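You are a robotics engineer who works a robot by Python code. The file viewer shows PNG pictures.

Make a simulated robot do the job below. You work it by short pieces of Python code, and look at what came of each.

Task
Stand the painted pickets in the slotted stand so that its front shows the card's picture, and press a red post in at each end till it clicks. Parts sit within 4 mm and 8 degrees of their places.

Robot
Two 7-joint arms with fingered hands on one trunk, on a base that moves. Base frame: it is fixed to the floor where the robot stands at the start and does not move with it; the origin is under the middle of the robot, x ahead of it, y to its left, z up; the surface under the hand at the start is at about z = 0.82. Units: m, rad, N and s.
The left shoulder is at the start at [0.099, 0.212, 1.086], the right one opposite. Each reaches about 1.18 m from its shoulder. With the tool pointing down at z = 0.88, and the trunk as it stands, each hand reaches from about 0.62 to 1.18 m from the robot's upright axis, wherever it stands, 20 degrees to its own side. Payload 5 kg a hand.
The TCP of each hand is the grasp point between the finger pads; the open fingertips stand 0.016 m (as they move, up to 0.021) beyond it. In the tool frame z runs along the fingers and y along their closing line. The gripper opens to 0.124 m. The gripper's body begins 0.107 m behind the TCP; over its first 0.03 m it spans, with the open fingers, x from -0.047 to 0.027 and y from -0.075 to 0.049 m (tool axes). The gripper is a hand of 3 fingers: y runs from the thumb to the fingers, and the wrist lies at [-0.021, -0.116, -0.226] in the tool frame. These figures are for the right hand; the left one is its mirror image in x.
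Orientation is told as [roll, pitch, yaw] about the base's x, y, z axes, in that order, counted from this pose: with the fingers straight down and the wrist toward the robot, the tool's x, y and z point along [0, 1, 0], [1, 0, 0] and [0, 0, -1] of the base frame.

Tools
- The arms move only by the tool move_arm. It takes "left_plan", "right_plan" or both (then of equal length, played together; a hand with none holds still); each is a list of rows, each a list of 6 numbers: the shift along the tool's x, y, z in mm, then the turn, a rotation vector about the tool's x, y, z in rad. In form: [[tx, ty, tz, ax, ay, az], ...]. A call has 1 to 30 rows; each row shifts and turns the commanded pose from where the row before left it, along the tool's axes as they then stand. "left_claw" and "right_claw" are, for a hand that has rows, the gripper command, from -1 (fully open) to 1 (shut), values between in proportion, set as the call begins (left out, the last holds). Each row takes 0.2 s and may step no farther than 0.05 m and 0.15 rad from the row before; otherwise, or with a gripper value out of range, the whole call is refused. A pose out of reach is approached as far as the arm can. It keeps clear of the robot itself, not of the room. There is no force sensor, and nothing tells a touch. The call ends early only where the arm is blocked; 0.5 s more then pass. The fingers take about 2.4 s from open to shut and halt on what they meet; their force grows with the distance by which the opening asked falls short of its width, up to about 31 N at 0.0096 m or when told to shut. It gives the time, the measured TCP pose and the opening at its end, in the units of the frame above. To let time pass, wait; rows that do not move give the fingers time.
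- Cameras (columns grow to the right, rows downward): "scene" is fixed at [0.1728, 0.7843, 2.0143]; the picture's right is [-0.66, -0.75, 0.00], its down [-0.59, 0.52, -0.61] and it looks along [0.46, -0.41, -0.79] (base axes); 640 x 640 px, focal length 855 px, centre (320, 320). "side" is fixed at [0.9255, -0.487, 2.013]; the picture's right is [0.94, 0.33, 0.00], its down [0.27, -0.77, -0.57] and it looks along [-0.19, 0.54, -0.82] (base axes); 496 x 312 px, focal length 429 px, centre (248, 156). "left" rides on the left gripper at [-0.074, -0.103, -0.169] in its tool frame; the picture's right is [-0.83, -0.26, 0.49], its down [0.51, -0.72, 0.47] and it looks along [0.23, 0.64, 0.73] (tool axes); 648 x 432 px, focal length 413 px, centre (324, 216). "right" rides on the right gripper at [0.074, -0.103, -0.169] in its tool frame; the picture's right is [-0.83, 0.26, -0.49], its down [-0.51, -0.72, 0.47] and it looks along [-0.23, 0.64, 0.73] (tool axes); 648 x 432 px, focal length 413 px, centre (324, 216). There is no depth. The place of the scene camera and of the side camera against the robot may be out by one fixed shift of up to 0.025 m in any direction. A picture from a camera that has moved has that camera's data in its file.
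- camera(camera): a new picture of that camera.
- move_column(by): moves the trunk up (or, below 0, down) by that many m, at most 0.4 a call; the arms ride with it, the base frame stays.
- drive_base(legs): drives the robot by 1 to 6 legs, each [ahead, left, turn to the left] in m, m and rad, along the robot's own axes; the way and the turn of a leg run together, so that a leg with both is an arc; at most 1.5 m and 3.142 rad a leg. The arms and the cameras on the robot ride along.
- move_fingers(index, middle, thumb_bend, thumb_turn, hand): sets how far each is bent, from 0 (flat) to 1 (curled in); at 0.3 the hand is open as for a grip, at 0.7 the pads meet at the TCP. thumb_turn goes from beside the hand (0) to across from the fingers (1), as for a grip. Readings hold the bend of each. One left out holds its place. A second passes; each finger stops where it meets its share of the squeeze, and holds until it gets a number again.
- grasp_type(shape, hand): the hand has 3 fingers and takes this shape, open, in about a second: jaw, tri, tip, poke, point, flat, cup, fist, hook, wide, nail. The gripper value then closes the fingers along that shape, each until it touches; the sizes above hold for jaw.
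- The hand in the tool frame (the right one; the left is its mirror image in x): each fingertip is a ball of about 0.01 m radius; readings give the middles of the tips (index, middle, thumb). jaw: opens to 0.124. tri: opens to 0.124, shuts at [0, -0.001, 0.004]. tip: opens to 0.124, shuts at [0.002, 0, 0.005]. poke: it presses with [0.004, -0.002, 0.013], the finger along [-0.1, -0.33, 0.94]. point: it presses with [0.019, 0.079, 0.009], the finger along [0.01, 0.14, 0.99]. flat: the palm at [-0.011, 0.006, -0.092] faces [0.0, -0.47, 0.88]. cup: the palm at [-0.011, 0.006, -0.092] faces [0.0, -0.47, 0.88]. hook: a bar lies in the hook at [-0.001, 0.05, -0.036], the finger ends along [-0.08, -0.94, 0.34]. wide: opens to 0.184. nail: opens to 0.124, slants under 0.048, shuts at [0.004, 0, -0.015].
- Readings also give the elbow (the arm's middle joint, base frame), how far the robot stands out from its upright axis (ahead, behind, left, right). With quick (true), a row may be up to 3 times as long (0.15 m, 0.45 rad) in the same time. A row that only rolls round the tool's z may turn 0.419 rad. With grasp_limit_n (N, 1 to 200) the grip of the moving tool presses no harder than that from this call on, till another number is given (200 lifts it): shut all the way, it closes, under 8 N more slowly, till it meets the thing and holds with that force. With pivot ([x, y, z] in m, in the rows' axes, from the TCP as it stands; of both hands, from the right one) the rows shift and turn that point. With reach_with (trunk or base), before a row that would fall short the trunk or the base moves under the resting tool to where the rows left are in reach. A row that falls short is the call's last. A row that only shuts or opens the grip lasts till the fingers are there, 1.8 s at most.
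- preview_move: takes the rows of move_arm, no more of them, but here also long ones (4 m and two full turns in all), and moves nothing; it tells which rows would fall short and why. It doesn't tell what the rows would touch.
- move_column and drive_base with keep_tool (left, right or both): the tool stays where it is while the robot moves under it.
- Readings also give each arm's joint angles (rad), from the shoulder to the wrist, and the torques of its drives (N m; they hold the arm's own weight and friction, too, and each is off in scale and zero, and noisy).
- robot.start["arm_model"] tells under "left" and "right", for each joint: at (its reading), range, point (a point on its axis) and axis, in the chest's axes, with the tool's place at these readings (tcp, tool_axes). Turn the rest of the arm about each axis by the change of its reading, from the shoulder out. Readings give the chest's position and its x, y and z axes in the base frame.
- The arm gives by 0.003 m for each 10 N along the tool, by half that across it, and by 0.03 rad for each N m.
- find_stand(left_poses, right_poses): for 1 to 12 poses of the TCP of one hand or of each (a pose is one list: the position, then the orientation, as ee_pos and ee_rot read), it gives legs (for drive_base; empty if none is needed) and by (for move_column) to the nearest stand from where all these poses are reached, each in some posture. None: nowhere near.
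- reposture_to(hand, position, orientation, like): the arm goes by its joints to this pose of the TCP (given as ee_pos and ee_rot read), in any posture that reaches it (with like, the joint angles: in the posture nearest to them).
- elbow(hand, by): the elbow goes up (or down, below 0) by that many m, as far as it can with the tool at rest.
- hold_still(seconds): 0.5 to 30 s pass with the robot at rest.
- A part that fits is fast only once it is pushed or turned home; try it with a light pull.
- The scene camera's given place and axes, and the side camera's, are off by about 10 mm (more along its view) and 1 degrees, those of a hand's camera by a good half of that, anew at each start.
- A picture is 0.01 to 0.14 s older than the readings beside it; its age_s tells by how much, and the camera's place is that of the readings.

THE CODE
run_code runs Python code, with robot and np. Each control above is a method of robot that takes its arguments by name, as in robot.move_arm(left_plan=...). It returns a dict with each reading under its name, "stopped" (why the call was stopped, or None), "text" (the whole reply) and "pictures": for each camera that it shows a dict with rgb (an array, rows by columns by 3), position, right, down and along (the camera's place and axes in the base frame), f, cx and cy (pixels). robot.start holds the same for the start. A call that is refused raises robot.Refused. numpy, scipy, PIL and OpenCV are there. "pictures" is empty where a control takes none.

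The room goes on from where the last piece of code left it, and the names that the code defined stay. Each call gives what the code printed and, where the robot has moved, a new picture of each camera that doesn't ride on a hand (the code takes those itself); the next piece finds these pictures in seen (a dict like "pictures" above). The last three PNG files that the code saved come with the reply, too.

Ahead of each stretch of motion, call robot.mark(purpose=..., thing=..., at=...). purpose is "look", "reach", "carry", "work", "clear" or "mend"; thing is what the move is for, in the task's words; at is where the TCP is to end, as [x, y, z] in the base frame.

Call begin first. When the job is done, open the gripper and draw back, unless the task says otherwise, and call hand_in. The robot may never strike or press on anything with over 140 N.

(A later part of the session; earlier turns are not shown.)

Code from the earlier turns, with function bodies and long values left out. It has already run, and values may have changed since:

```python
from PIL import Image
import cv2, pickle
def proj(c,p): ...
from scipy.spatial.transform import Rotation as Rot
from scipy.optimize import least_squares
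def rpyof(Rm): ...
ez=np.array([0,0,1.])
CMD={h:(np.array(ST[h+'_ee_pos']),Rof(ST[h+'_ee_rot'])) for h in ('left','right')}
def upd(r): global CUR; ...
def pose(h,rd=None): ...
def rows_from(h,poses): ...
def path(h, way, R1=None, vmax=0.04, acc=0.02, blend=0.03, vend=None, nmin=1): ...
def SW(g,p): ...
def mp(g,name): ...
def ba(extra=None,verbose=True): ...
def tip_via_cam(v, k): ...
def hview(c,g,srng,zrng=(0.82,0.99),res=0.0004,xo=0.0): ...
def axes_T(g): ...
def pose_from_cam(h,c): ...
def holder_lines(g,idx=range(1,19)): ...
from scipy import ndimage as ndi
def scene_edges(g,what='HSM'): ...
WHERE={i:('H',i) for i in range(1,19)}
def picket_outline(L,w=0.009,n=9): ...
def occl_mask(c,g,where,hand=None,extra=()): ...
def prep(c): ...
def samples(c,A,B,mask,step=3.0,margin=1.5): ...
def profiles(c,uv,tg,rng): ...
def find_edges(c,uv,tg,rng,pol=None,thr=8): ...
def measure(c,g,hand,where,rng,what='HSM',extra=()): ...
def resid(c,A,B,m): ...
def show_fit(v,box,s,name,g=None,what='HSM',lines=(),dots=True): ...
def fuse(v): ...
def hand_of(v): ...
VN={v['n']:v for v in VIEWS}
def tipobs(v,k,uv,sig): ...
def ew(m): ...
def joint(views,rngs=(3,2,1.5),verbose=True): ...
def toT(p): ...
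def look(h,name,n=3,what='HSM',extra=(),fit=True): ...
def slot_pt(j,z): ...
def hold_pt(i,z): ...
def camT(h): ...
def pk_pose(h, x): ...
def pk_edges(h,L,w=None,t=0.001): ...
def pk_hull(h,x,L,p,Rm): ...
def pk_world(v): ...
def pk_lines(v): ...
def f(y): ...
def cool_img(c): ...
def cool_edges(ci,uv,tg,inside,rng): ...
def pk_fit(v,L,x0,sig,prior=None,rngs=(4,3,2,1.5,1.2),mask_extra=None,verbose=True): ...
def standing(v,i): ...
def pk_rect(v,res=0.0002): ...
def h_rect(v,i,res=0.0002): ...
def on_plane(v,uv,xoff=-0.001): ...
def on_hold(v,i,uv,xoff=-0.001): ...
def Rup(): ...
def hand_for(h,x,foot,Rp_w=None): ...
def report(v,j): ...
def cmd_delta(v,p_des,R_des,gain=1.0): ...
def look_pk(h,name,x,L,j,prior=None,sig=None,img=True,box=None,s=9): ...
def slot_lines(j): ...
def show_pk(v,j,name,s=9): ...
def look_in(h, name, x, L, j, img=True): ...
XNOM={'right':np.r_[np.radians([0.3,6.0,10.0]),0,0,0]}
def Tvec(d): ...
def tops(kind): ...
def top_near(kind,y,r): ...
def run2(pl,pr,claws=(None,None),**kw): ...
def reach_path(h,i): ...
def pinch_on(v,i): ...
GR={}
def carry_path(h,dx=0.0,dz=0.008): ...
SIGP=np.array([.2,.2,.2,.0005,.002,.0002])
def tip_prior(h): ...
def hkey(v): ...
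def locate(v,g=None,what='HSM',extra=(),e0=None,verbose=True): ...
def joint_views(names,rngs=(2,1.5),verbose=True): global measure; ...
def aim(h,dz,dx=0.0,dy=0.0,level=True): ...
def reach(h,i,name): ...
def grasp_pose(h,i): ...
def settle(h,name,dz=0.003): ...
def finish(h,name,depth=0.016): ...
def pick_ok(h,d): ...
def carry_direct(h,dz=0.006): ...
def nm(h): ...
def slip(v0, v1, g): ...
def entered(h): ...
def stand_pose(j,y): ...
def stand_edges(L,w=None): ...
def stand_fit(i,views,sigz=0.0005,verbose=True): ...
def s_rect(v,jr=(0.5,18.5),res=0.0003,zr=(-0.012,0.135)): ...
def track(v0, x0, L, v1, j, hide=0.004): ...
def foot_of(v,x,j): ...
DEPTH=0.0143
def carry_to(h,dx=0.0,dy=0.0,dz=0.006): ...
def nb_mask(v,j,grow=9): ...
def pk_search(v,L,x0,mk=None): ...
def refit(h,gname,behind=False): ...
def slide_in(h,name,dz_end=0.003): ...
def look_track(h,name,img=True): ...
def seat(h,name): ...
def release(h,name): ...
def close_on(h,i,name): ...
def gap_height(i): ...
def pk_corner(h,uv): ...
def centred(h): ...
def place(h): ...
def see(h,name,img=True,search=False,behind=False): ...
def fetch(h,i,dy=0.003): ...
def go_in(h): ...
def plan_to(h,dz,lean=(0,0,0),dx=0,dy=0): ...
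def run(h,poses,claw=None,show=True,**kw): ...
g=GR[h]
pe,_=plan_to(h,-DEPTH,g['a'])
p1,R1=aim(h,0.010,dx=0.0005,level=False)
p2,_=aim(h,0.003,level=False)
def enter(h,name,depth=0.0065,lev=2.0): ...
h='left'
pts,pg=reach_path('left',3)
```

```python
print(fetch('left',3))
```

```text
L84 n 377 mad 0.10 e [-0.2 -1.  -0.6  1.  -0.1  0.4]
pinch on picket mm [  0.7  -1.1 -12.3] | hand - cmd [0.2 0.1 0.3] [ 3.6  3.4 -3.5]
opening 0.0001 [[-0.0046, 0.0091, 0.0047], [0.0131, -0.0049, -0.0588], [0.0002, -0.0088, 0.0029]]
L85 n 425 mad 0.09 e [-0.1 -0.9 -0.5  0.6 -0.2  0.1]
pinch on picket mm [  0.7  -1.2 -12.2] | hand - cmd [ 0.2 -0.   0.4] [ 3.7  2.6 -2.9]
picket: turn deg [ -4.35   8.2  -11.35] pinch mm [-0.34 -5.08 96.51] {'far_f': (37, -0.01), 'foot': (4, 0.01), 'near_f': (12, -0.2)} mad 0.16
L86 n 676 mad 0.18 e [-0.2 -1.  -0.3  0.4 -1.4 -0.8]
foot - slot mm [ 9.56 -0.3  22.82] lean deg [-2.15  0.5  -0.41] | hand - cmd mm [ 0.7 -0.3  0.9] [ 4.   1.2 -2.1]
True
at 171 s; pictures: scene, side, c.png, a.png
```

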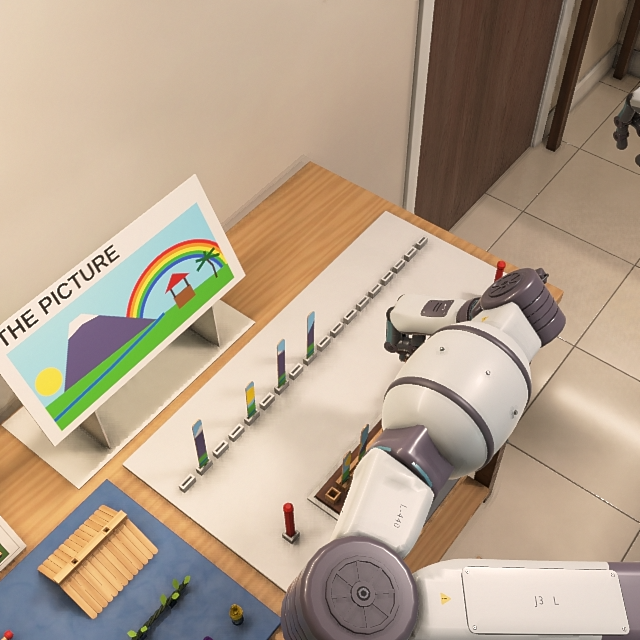

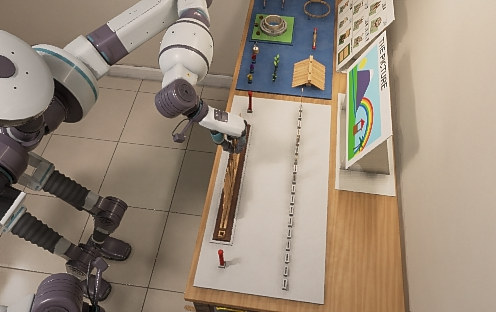

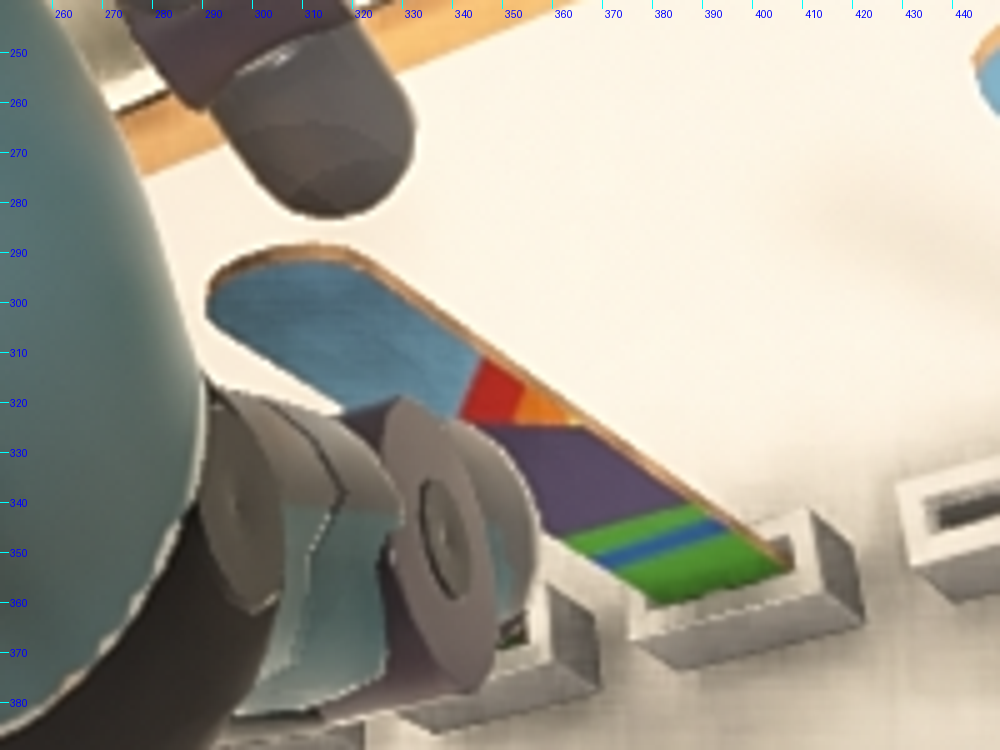

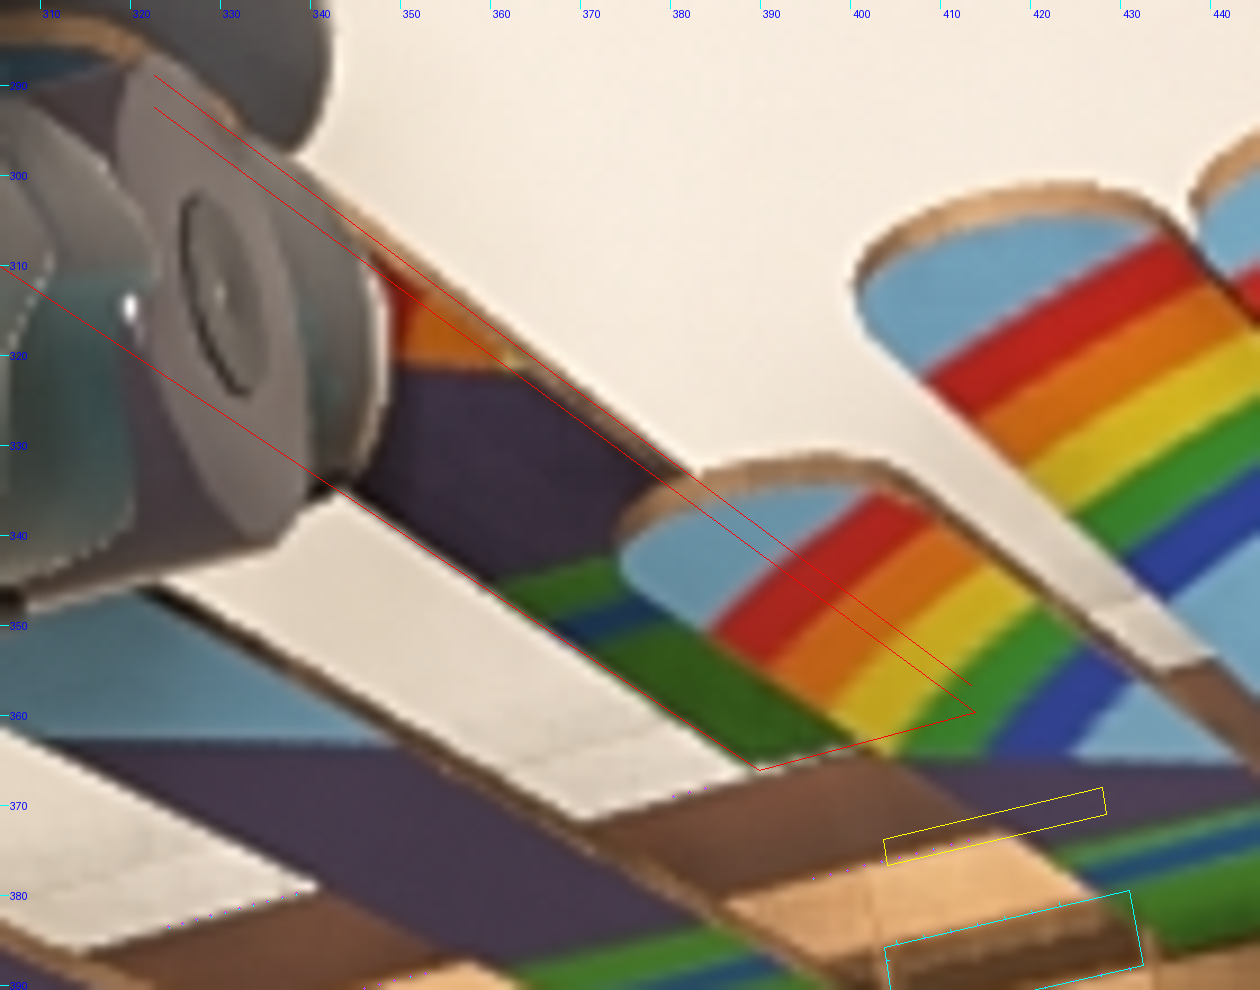

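```python
_run=run
def run(h,poses,claw=None,show=True,**kw):
    if len(poses)>1 and 'reach_with' not in kw:
        t=robot.preview_move(**{h+'_plan':rows_from(h,poses)})['text']
        if not t.startswith('every row'): print(t); raise RuntimeError('preview falls short; nothing moved')
    return _run(h,poses,claw,show,**kw)
print(go_in('left'))
```

```text
picket: turn deg [ -6.47   7.31 -11.79] pinch mm [-0.33 -8.11 96.5 ] {'far_f': (34, 0.09), 'foot': (10, -0.0), 'near_f': (22, 0.27)} mad 0.34
L87 n 734 mad 0.17 e [-0.6 -1.9 -1.1 -0.4 -0.9  0.7]
foot - slot mm [ 1.61 -1.1   3.44] lean deg [-2.06 -1.04 -0.94] | hand - cmd mm [ 0.5 -1.   1.6] [ 2.5  1.3 -5.7]
L88 foot really at mm [ 0.8  1.3 -5.2] unmoved it would be [ 0.1  0.9 -4.8] slide mm -0.5 hand - cmd [ 0.5 -0.2  3.3]
L89 foot really at mm [  2.    1.3 -16.8] unmoved it would be [ -0.3  -0.4 -16. ] slide mm -1.1 hand - cmd [ 0.3 -1.1  1.2]
L90 n 539 mad 0.20 e [-0.3 -0.7 -0.2 -2.1 -2.1  0. ]
True
at 176 s; pictures: scene, side, c.png, a.png, b.png
```

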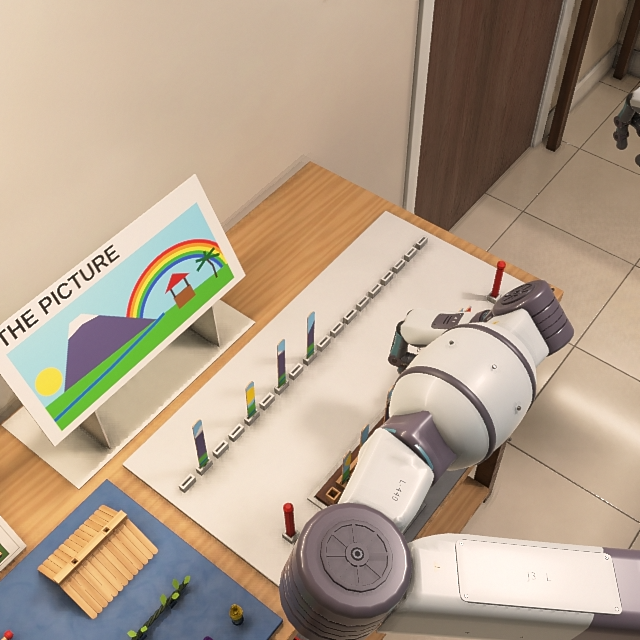

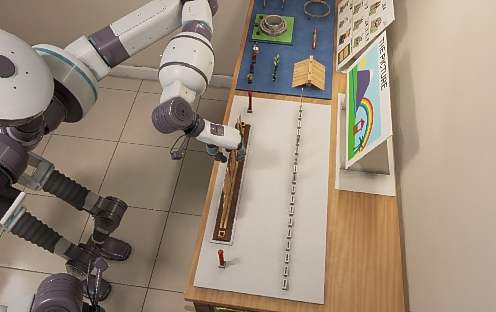

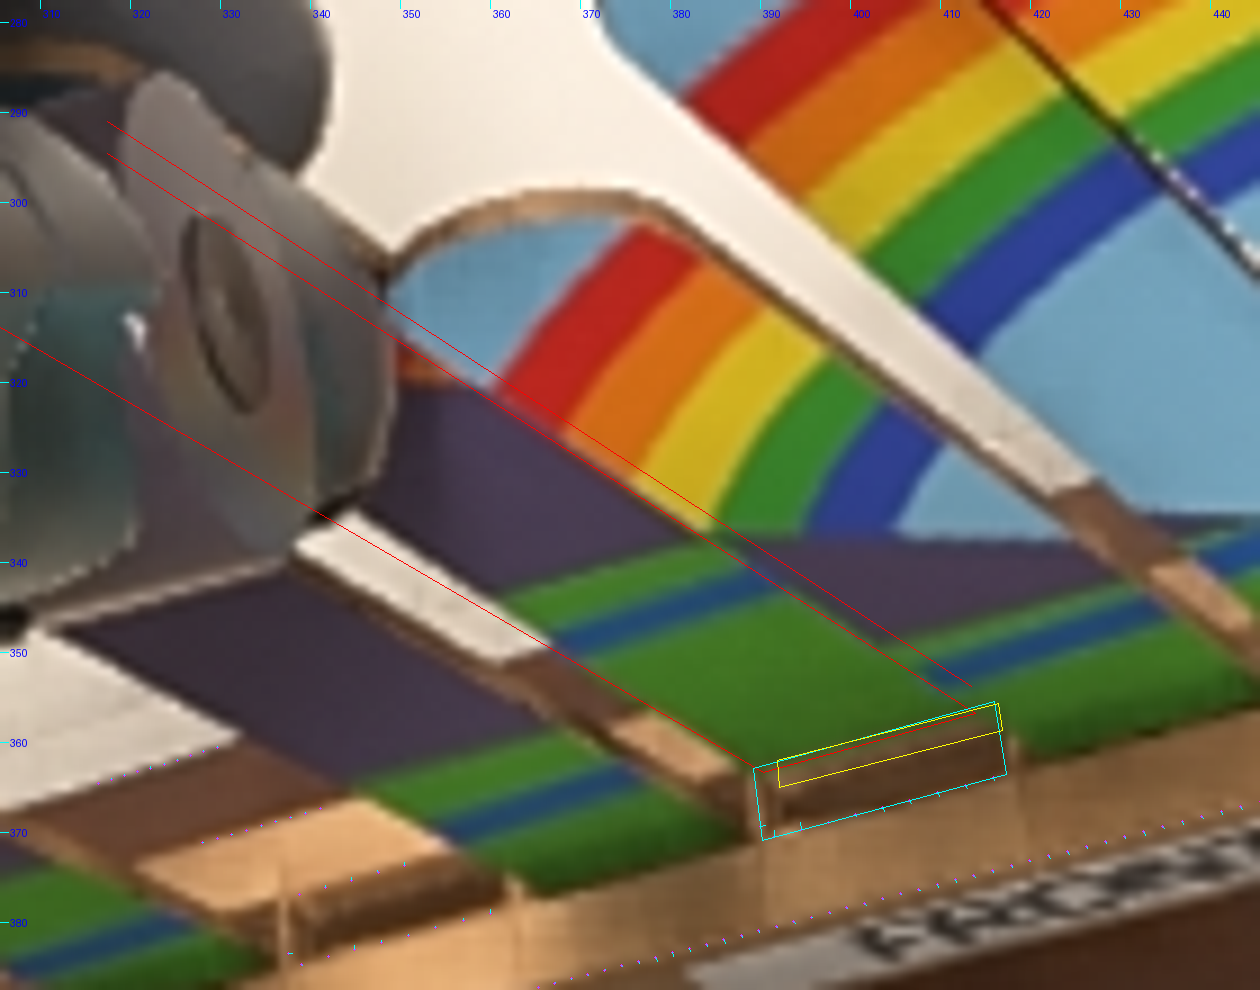

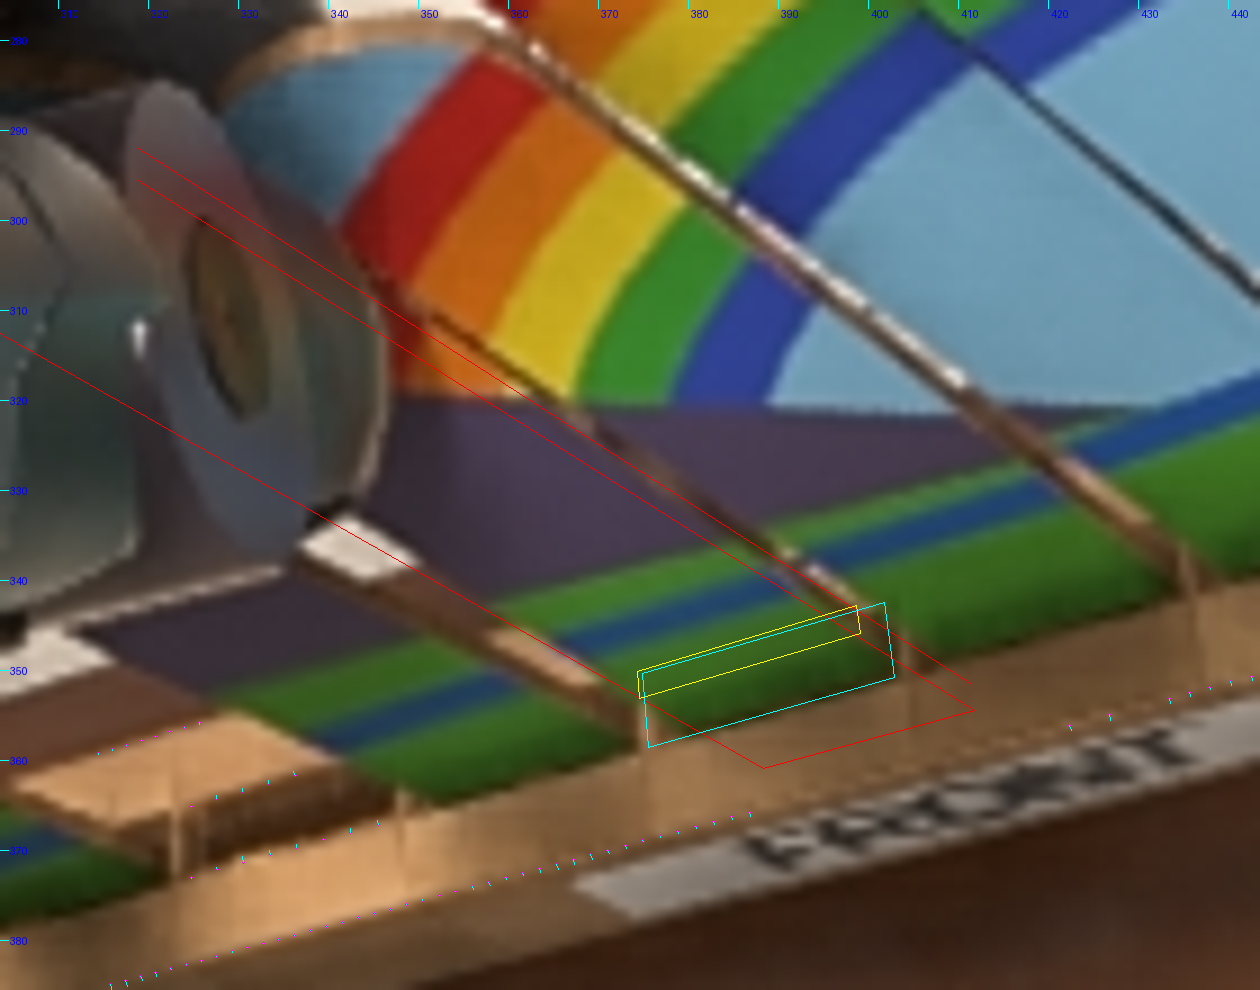

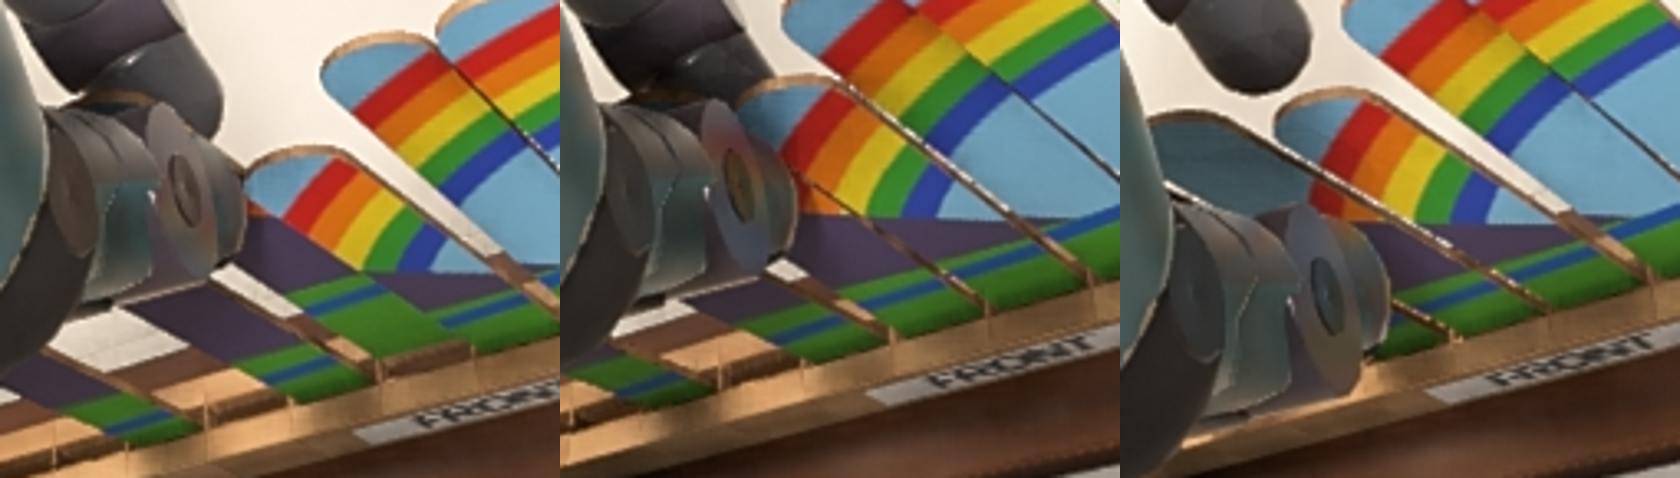

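```python
print(SIGP)
v=VN['L90']; Image.fromarray(s_rect(v,res=0.00025)).save('a.png')
```

```text
[0.2    0.2    0.2    0.0005 0.002  0.0002]
at 176 s; pictures: a.png
```

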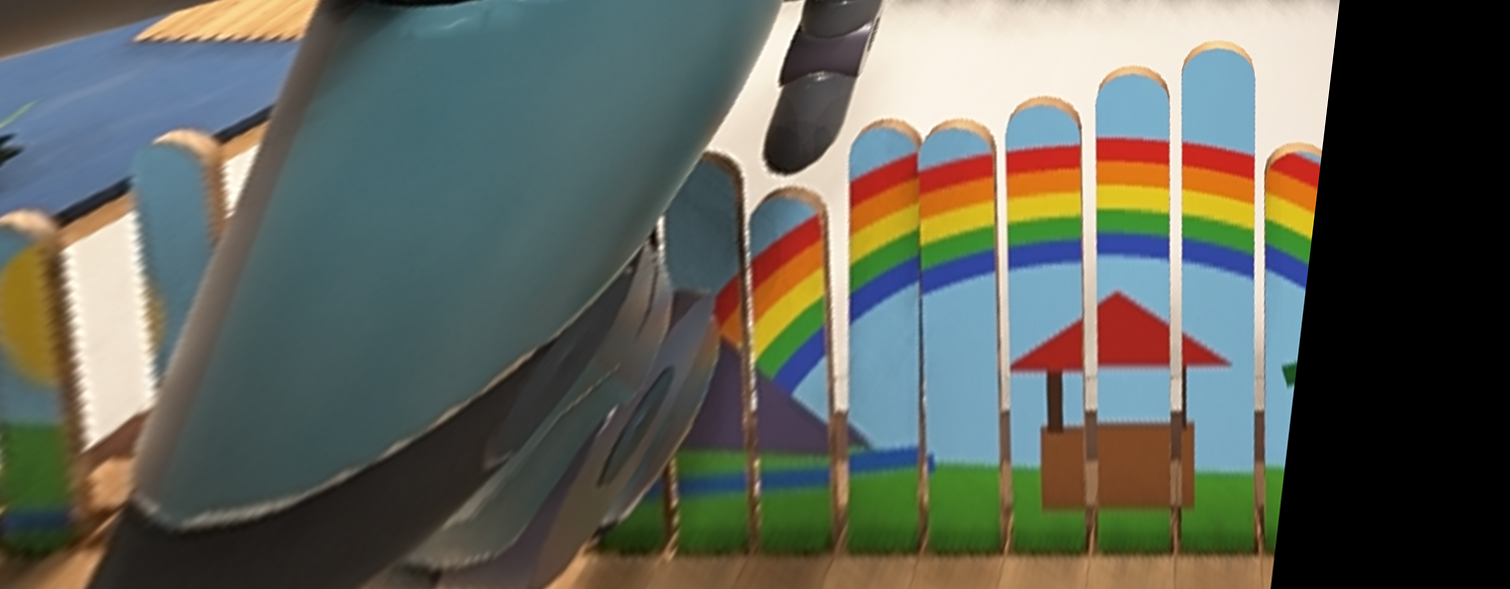

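```python
SIGP[4]=0.0006
print(fetch('left',7))
```

```text
L91 n 488 mad 0.10 e [-0.   0.7  0.3  0.4  0.2  0.2]
pinch on picket mm [  0.4  -1.6 -13.5] | hand - cmd [-0.1 -0.4 -0.9] [4.4 3.3 1.2]
opening 0.0 [[-0.0039, 0.0043, 0.0047], [0.012, -0.0046, -0.0601], [0.0003, -0.0114, 0.0026]]
L92 n 501 mad 0.12 e [-0.2  0.3  0.2  0.4  0.1 -0.2]
pinch on picket mm [  0.4  -1.8 -13.3] | hand - cmd [-0.1 -0.6 -0.7] [4.1 3.3 1.7]
picket: turn deg [  1.3    0.55 -11.21] pinch mm [  3.53  -3.82 120.62] {'far_f': (4, -0.07), 'near_f': (1, -0.42)} mad 0.20
L93 n 635 mad 0.14 e [-0.7 -0.5 -0.3 -0.  -0.1 -0.2]
foot - slot mm [25.09  8.5  18.76] lean deg [ 4.24 -6.56  0.13] | hand - cmd mm [ 1.8 -2.3 -0. ] [4.7 1.4 0.8]
True
at 183 s; pictures: scene, side, c.png, a.png
```

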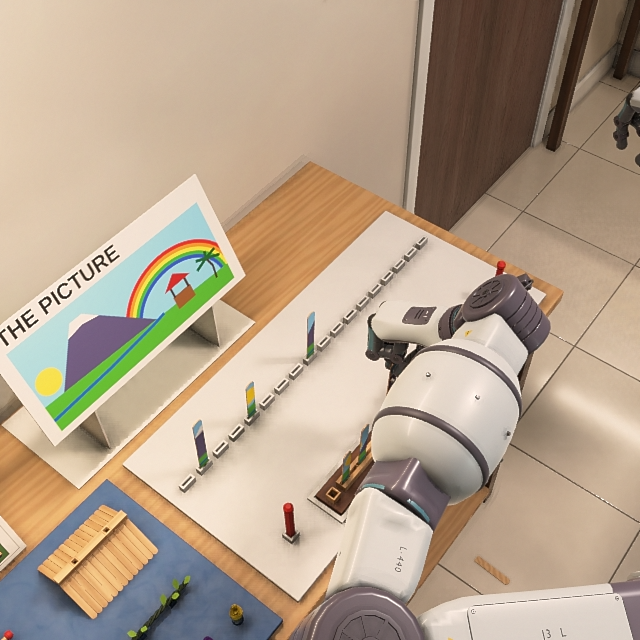

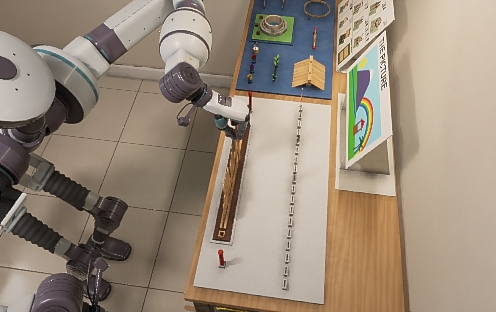

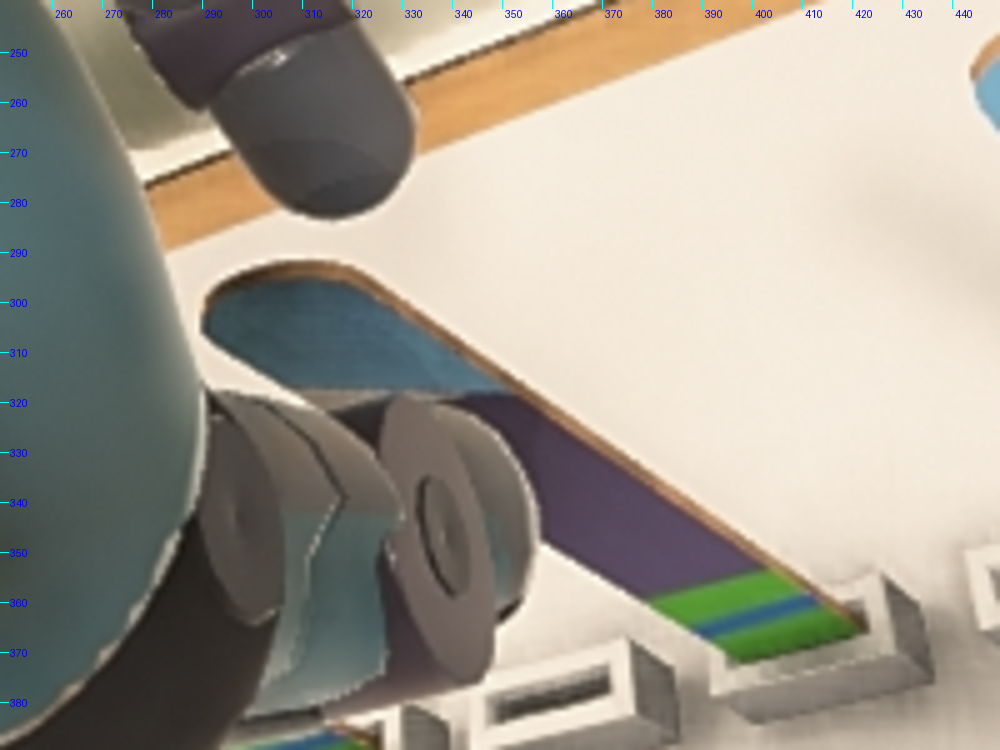

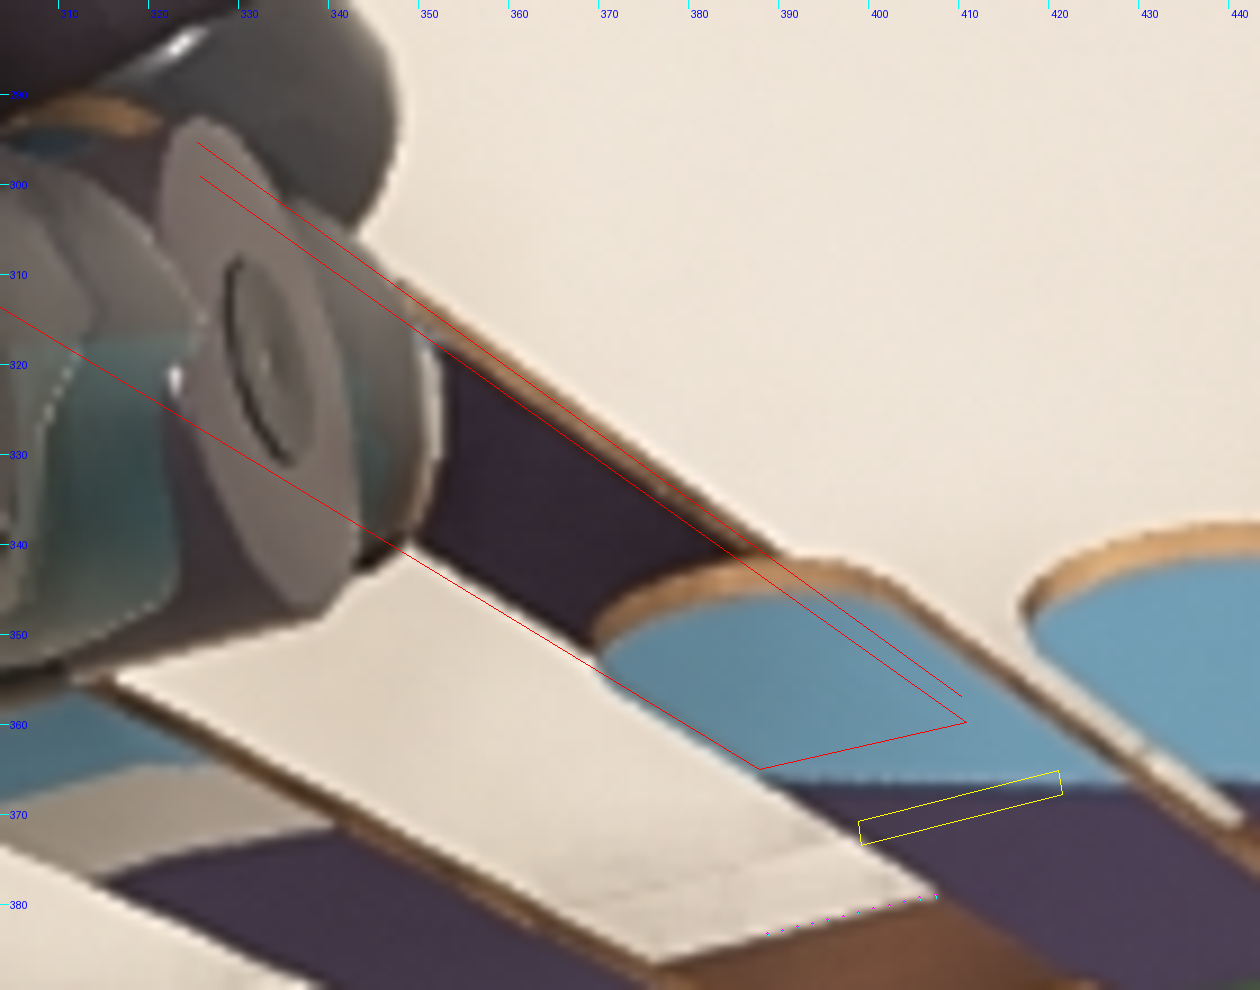

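```python
def lum_edge(v,a,b,n=14,rng=2.5):
    im=cv2.GaussianBlur(v['pic']['rgb'].astype(np.float32).mean(2),(0,0),0.6); a=np.array(a,float); b=np.array(b,float)
    t=(b-a)/np.linalg.norm(b-a); nr=np.array([-t[1],t[0]]); s=np.arange(-rng,rng+.01,0.1); out=[]
    for f in np.linspace(0,1,n):
        q=a+(b-a)*f; pr=np.mean([ndi.map_coordinates(im,[(q+t*k)[1]+s*nr[1],(q+t*k)[0]+s*nr[0]],order=3) for k in (-1,0,1)],0)
        gr=np.abs(np.gradient(pr)); out.append(q+nr*s[gr.argmax()])
    return np.array(out)
def pk_manual(h,obs,tilt=(8.5,1.2),roll=(-2.8,2.0),pts=()):
    g=GR[h]; v=g['v']; c=camT(h); A0,B0,T=pk_edges(h,g['L'])
    prior=g['prior'].copy(); prior[0]=np.radians(roll[0]); prior[1]=np.radians(tilt[0]); prior[3]=tip_prior(h)
    sig=np.array([np.radians(roll[1]),np.radians(tilt[1]),0.02,0.0006,0.0006,0.0002])
    def f(x):
        o,Rp=pk_pose(h,x); r=[]
        for tag,q in obs.items():
            k=list(T).index(tag); a=proj(c,o+Rp@A0[k]); b=proj(c,o+Rp@B0[k]); t=(b-a)/np.linalg.norm(b-a)
            r+=list((q-a)@np.array([-t[1],t[0]])/0.3*np.sqrt(3/len(q)))
        for P,uv in pts: r+=list((proj(c,o+Rp@np.array(P))-uv)/0.4)
        return np.r_[r,(x-prior)/sig]
    s=least_squares(f,prior,x_scale=[.01]*3+[.001]*3); x=s.x
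    print('turn',np.degrees(x[:3]).round(2),'pinch',(x[3:]*1000).round(2),'cost %.2f'%s.cost)
    g['x']=x; v['pk']=x; g['d'],g['a']=report(v,g['j']); return x
v=GR['left']['v']
obs={'near_b':lum_edge(v,(351,312.5),(385,337.5)),'far_f':lum_edge(v,(352,341),(366,350))}
for tl in (7,10,8.5): pk_manual('left',obs,tilt=(tl,0.3))
pk_manual('left',obs)
show_pk(v,7,'a.png')
```

```text
turn [ -4.77   6.89 -13.22] pinch [  3.06  -3.69 120.62] cost 3.51
foot - slot mm [13.53 -5.25 17.68] lean deg [-2.28 -0.8  -2.17] | hand - cmd mm [ 1.8 -2.3 -0. ] [4.7 1.4 0.8]
turn [ -7.44   9.81 -14.12] pinch [  2.94  -3.71 120.62] cost 8.51
foot - slot mm [  7.88 -11.06  18.07] lean deg [-5.15  1.88 -3.2 ] | hand - cmd mm [ 1.8 -2.3 -0. ] [4.7 1.4 0.8]
turn [ -6.11   8.35 -13.69] pinch [  3.    -3.7  120.62] cost 5.71
foot - slot mm [10.72 -8.16 17.8 ] lean deg [-3.71  0.54 -2.7 ] | hand - cmd mm [ 1.8 -2.3 -0. ] [4.7 1.4 0.8]
turn [ -4.65   6.75 -13.18] pinch [  3.06  -3.69 120.62] cost 4.33
foot - slot mm [13.8  -4.97 17.68] lean deg [-2.14 -0.92 -2.11] | hand - cmd mm [ 1.8 -2.3 -0. ] [4.7 1.4 0.8]
at 183 s; pictures: a.png
```

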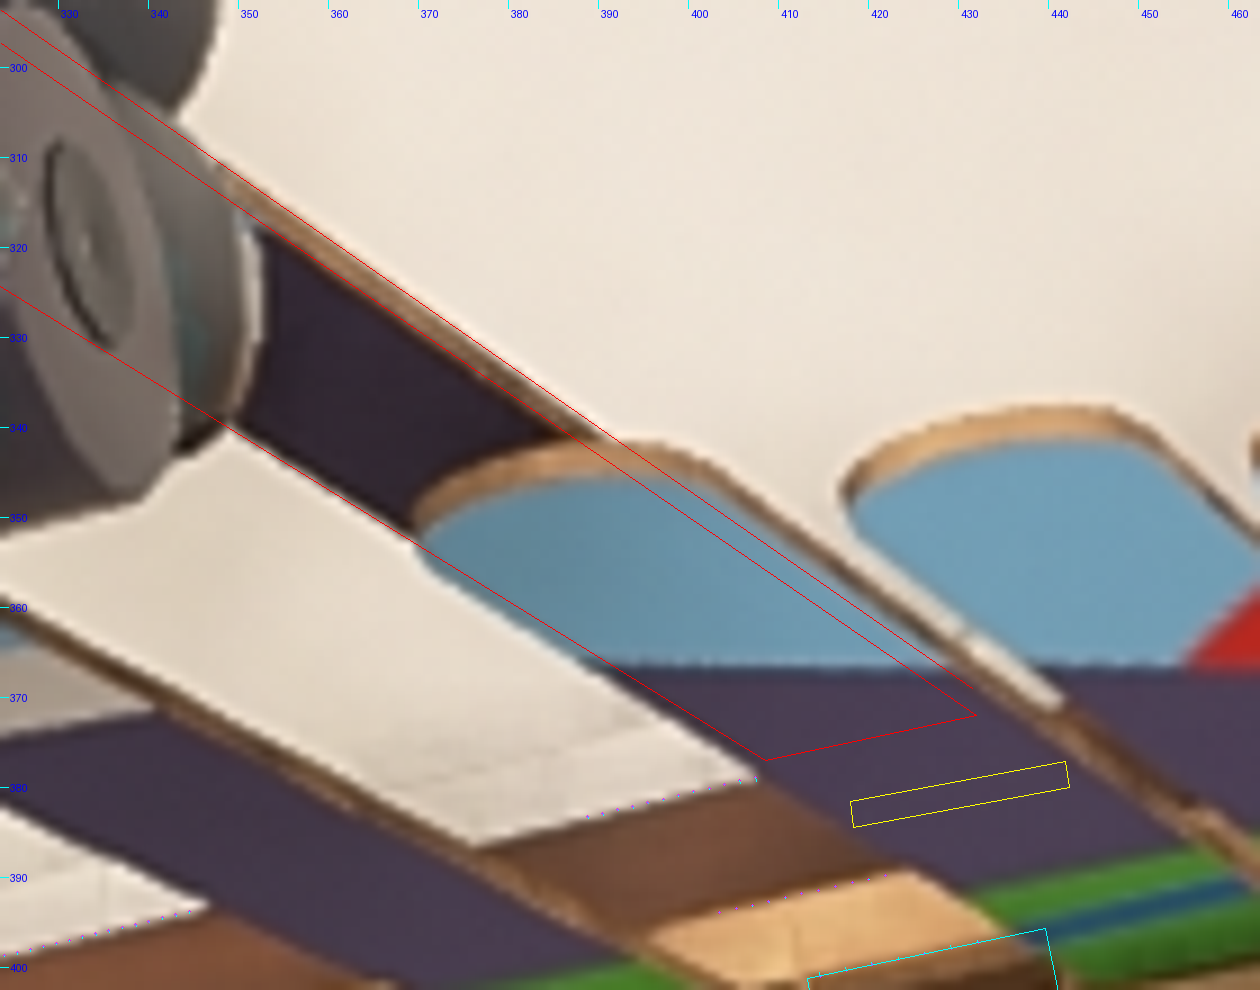

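```python
h='left'; g=GR[h]; g['x'][2]=0.7*XNOM[h][2]+0.3*g['x'][2]
p1,R1=aim(h,0.0165,dx=0.0075,dy=0.0005,level=True)
run(h,path(h,[p1],R1,vmax=0.011,acc=0.005,vend=0.002,nmin=2))
v=see(h,nm(h),behind=True)
```

```text
left t 183.7 rows 2 stopped None pos [0.6377 0.2495 0.9991] err mm [ 2.2 -0.7  1.4] rot err [ 0.0037  0.0044 -0.0008] open 0.0
picket: turn deg [ -4.58   6.46 -11.51] pinch mm [  3.45  -3.71 120.62] {'far_f': (38, -0.17), 'foot': (7, 0.01), 'near_f': (2, -1.15)} mad 0.34
L94 n 687 mad 0.16 e [-0.9 -0.1 -0.4  0.5 -0.3 -1. ]
foot - slot mm [ 7.46  1.69 17.47] lean deg [-0.03 -0.1   0.13] | hand - cmd mm [ 2. -1.  1.] [ 2.4  4.2 -1.6]
at 184 s; pictures: scene, side, a.png
```

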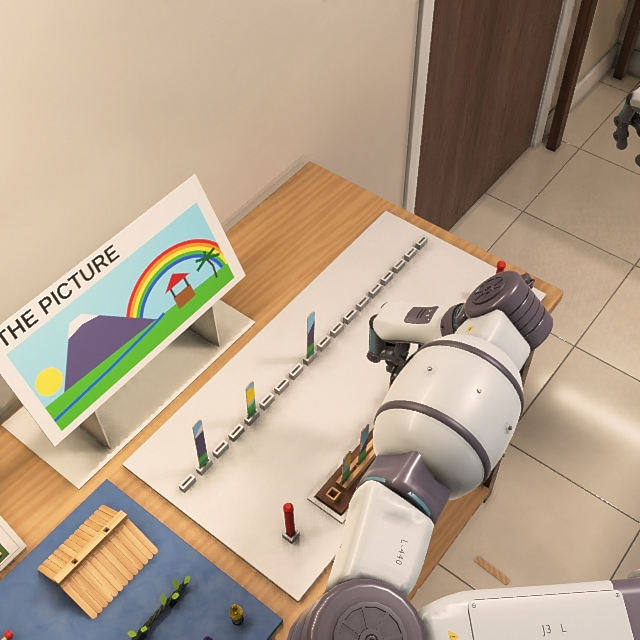

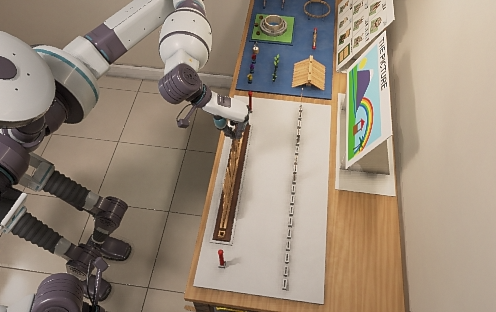

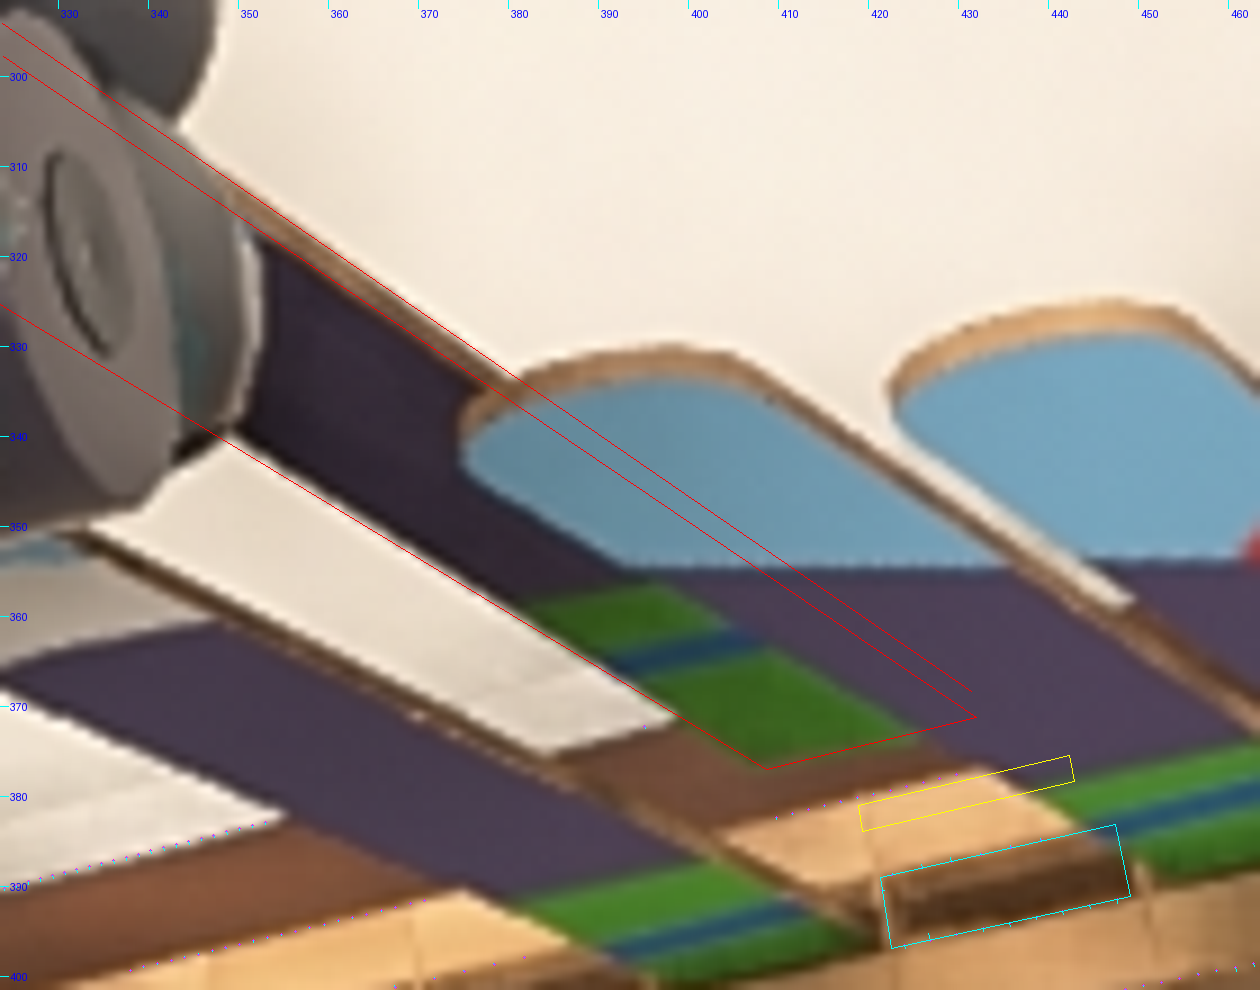

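```python
print(go_in('left'))
```

```text
picket: turn deg [ -4.15   6.33 -12.82] pinch mm [  3.53  -3.92 120.62] {'far_f': (25, 0.06), 'foot': (10, 0.06), 'near_f': (76, -0.02)} mad 0.19
L95 n 714 mad 0.17 e [-0.5 -1.8 -0.4  0.5 -0.5 -0.4]
foot - slot mm [-0.49  2.17  3.18] lean deg [ 0.6  -0.02 -1.24] | hand - cmd mm [ 1.4 -0.4  1.1] [3.6 4.5 3. ]
NOT CENTRED
False
at 185 s; pictures: scene, side, a.png, c.png
```

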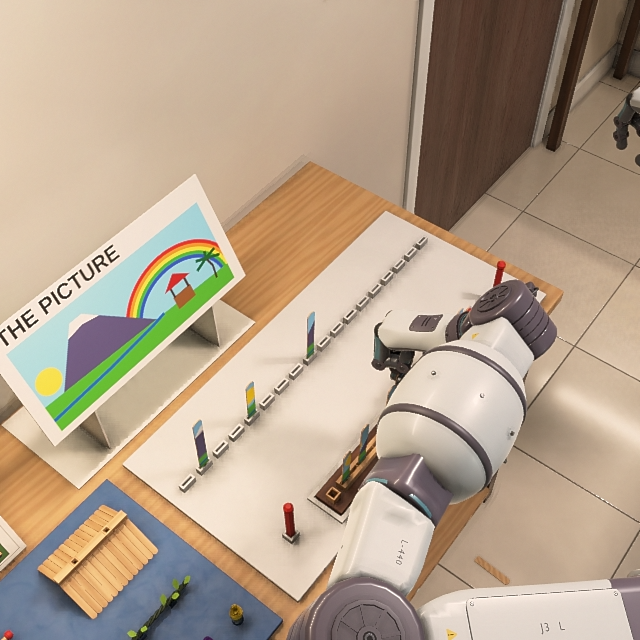

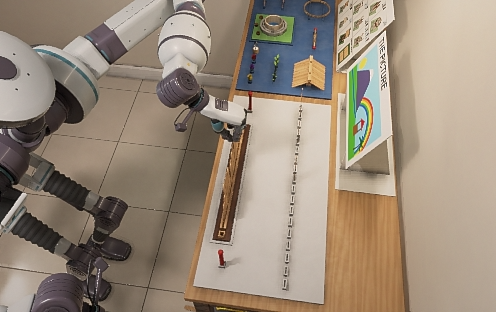

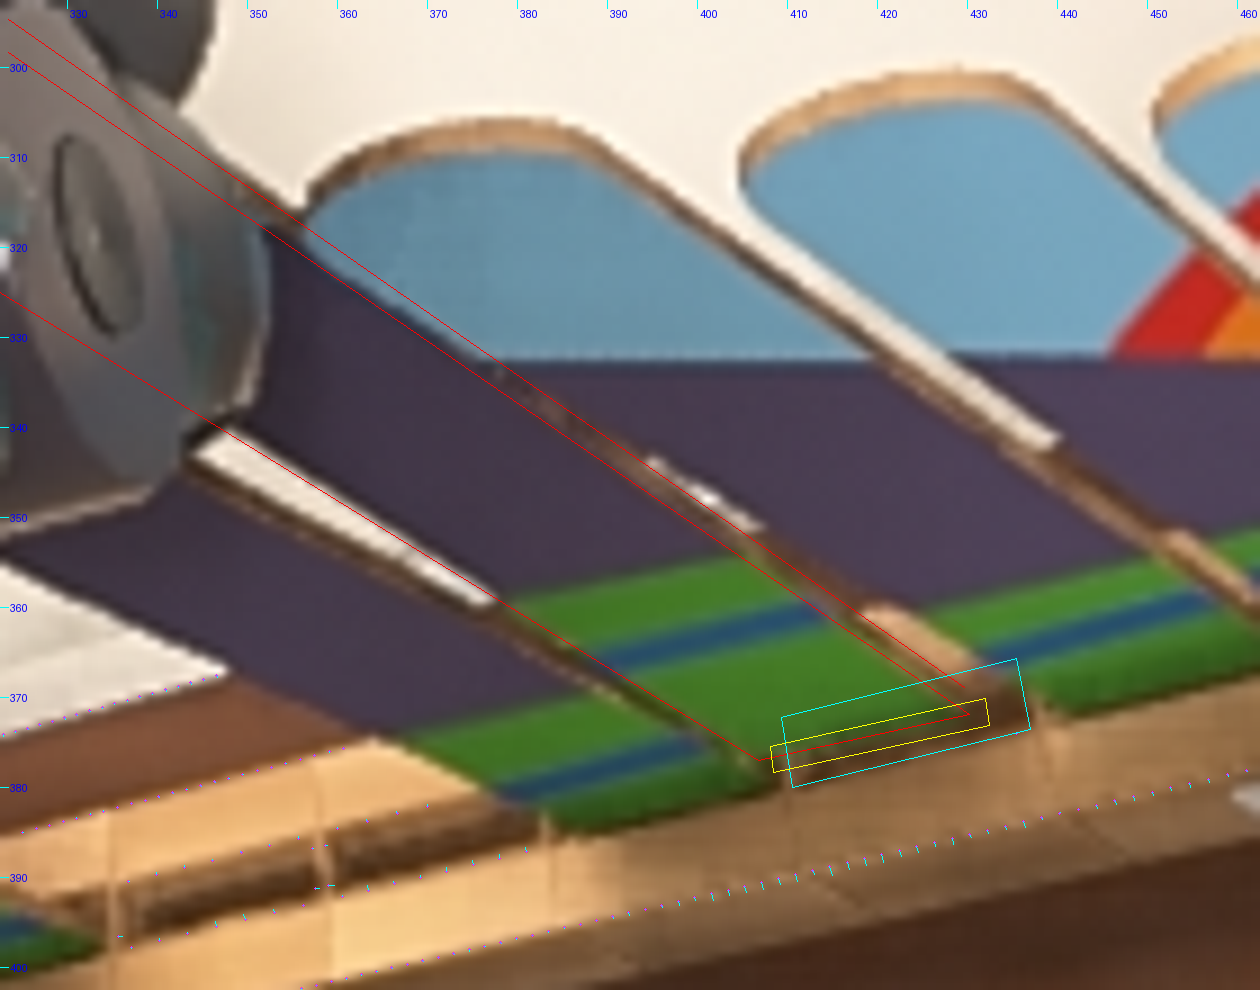

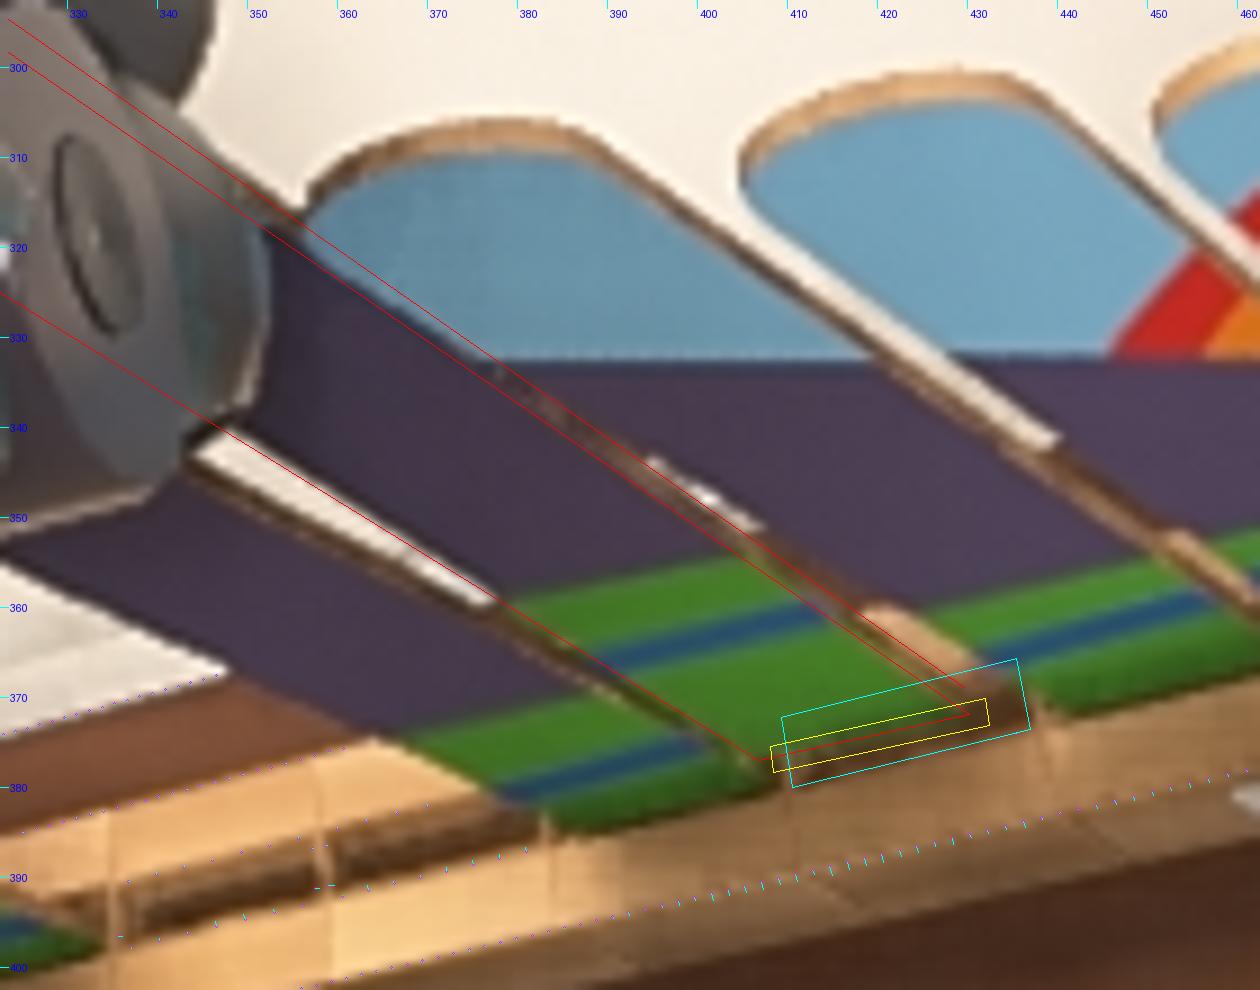

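```python
settle('left',nm('left')); Image.open('a.png').save('c.png'); print(place('left'))
```

```text
picket: turn deg [ -4.12   6.36 -12.95] pinch mm [  3.45  -3.83 120.62] {'far_f': (39, 0.02), 'foot': (10, -0.0), 'near_f': (59, -0.05)} mad 0.16
L96 n 720 mad 0.16 e [-0.7 -0.5 -0.2 -0.3 -0.8  0.1]
foot - slot mm [-0.19  1.17  2.49] lean deg [ 0.61  0.03 -1.34] | hand - cmd mm [1.2 0.8 0.6] [3.2 4.6 3.4]
L97 foot really at mm [ 0.1  0.2 -6.1] unmoved it would be [ 0.1 -0.9 -5.5] slide mm -0.6 hand - cmd [ 1.5 -0.1  1.5]
L98 foot really at mm [ -0.3   0.1 -13. ] unmoved it would be [ -0.3  -0.2 -13.1] slide mm 0.2 hand - cmd [1.  0.2 2.1]
L99 n 633 mad 0.20 e [-0.6 -1.1 -0.6 -0.1 -1.1  0.7]
True
at 189 s; pictures: scene, side, c.png, a.png, b.png
```

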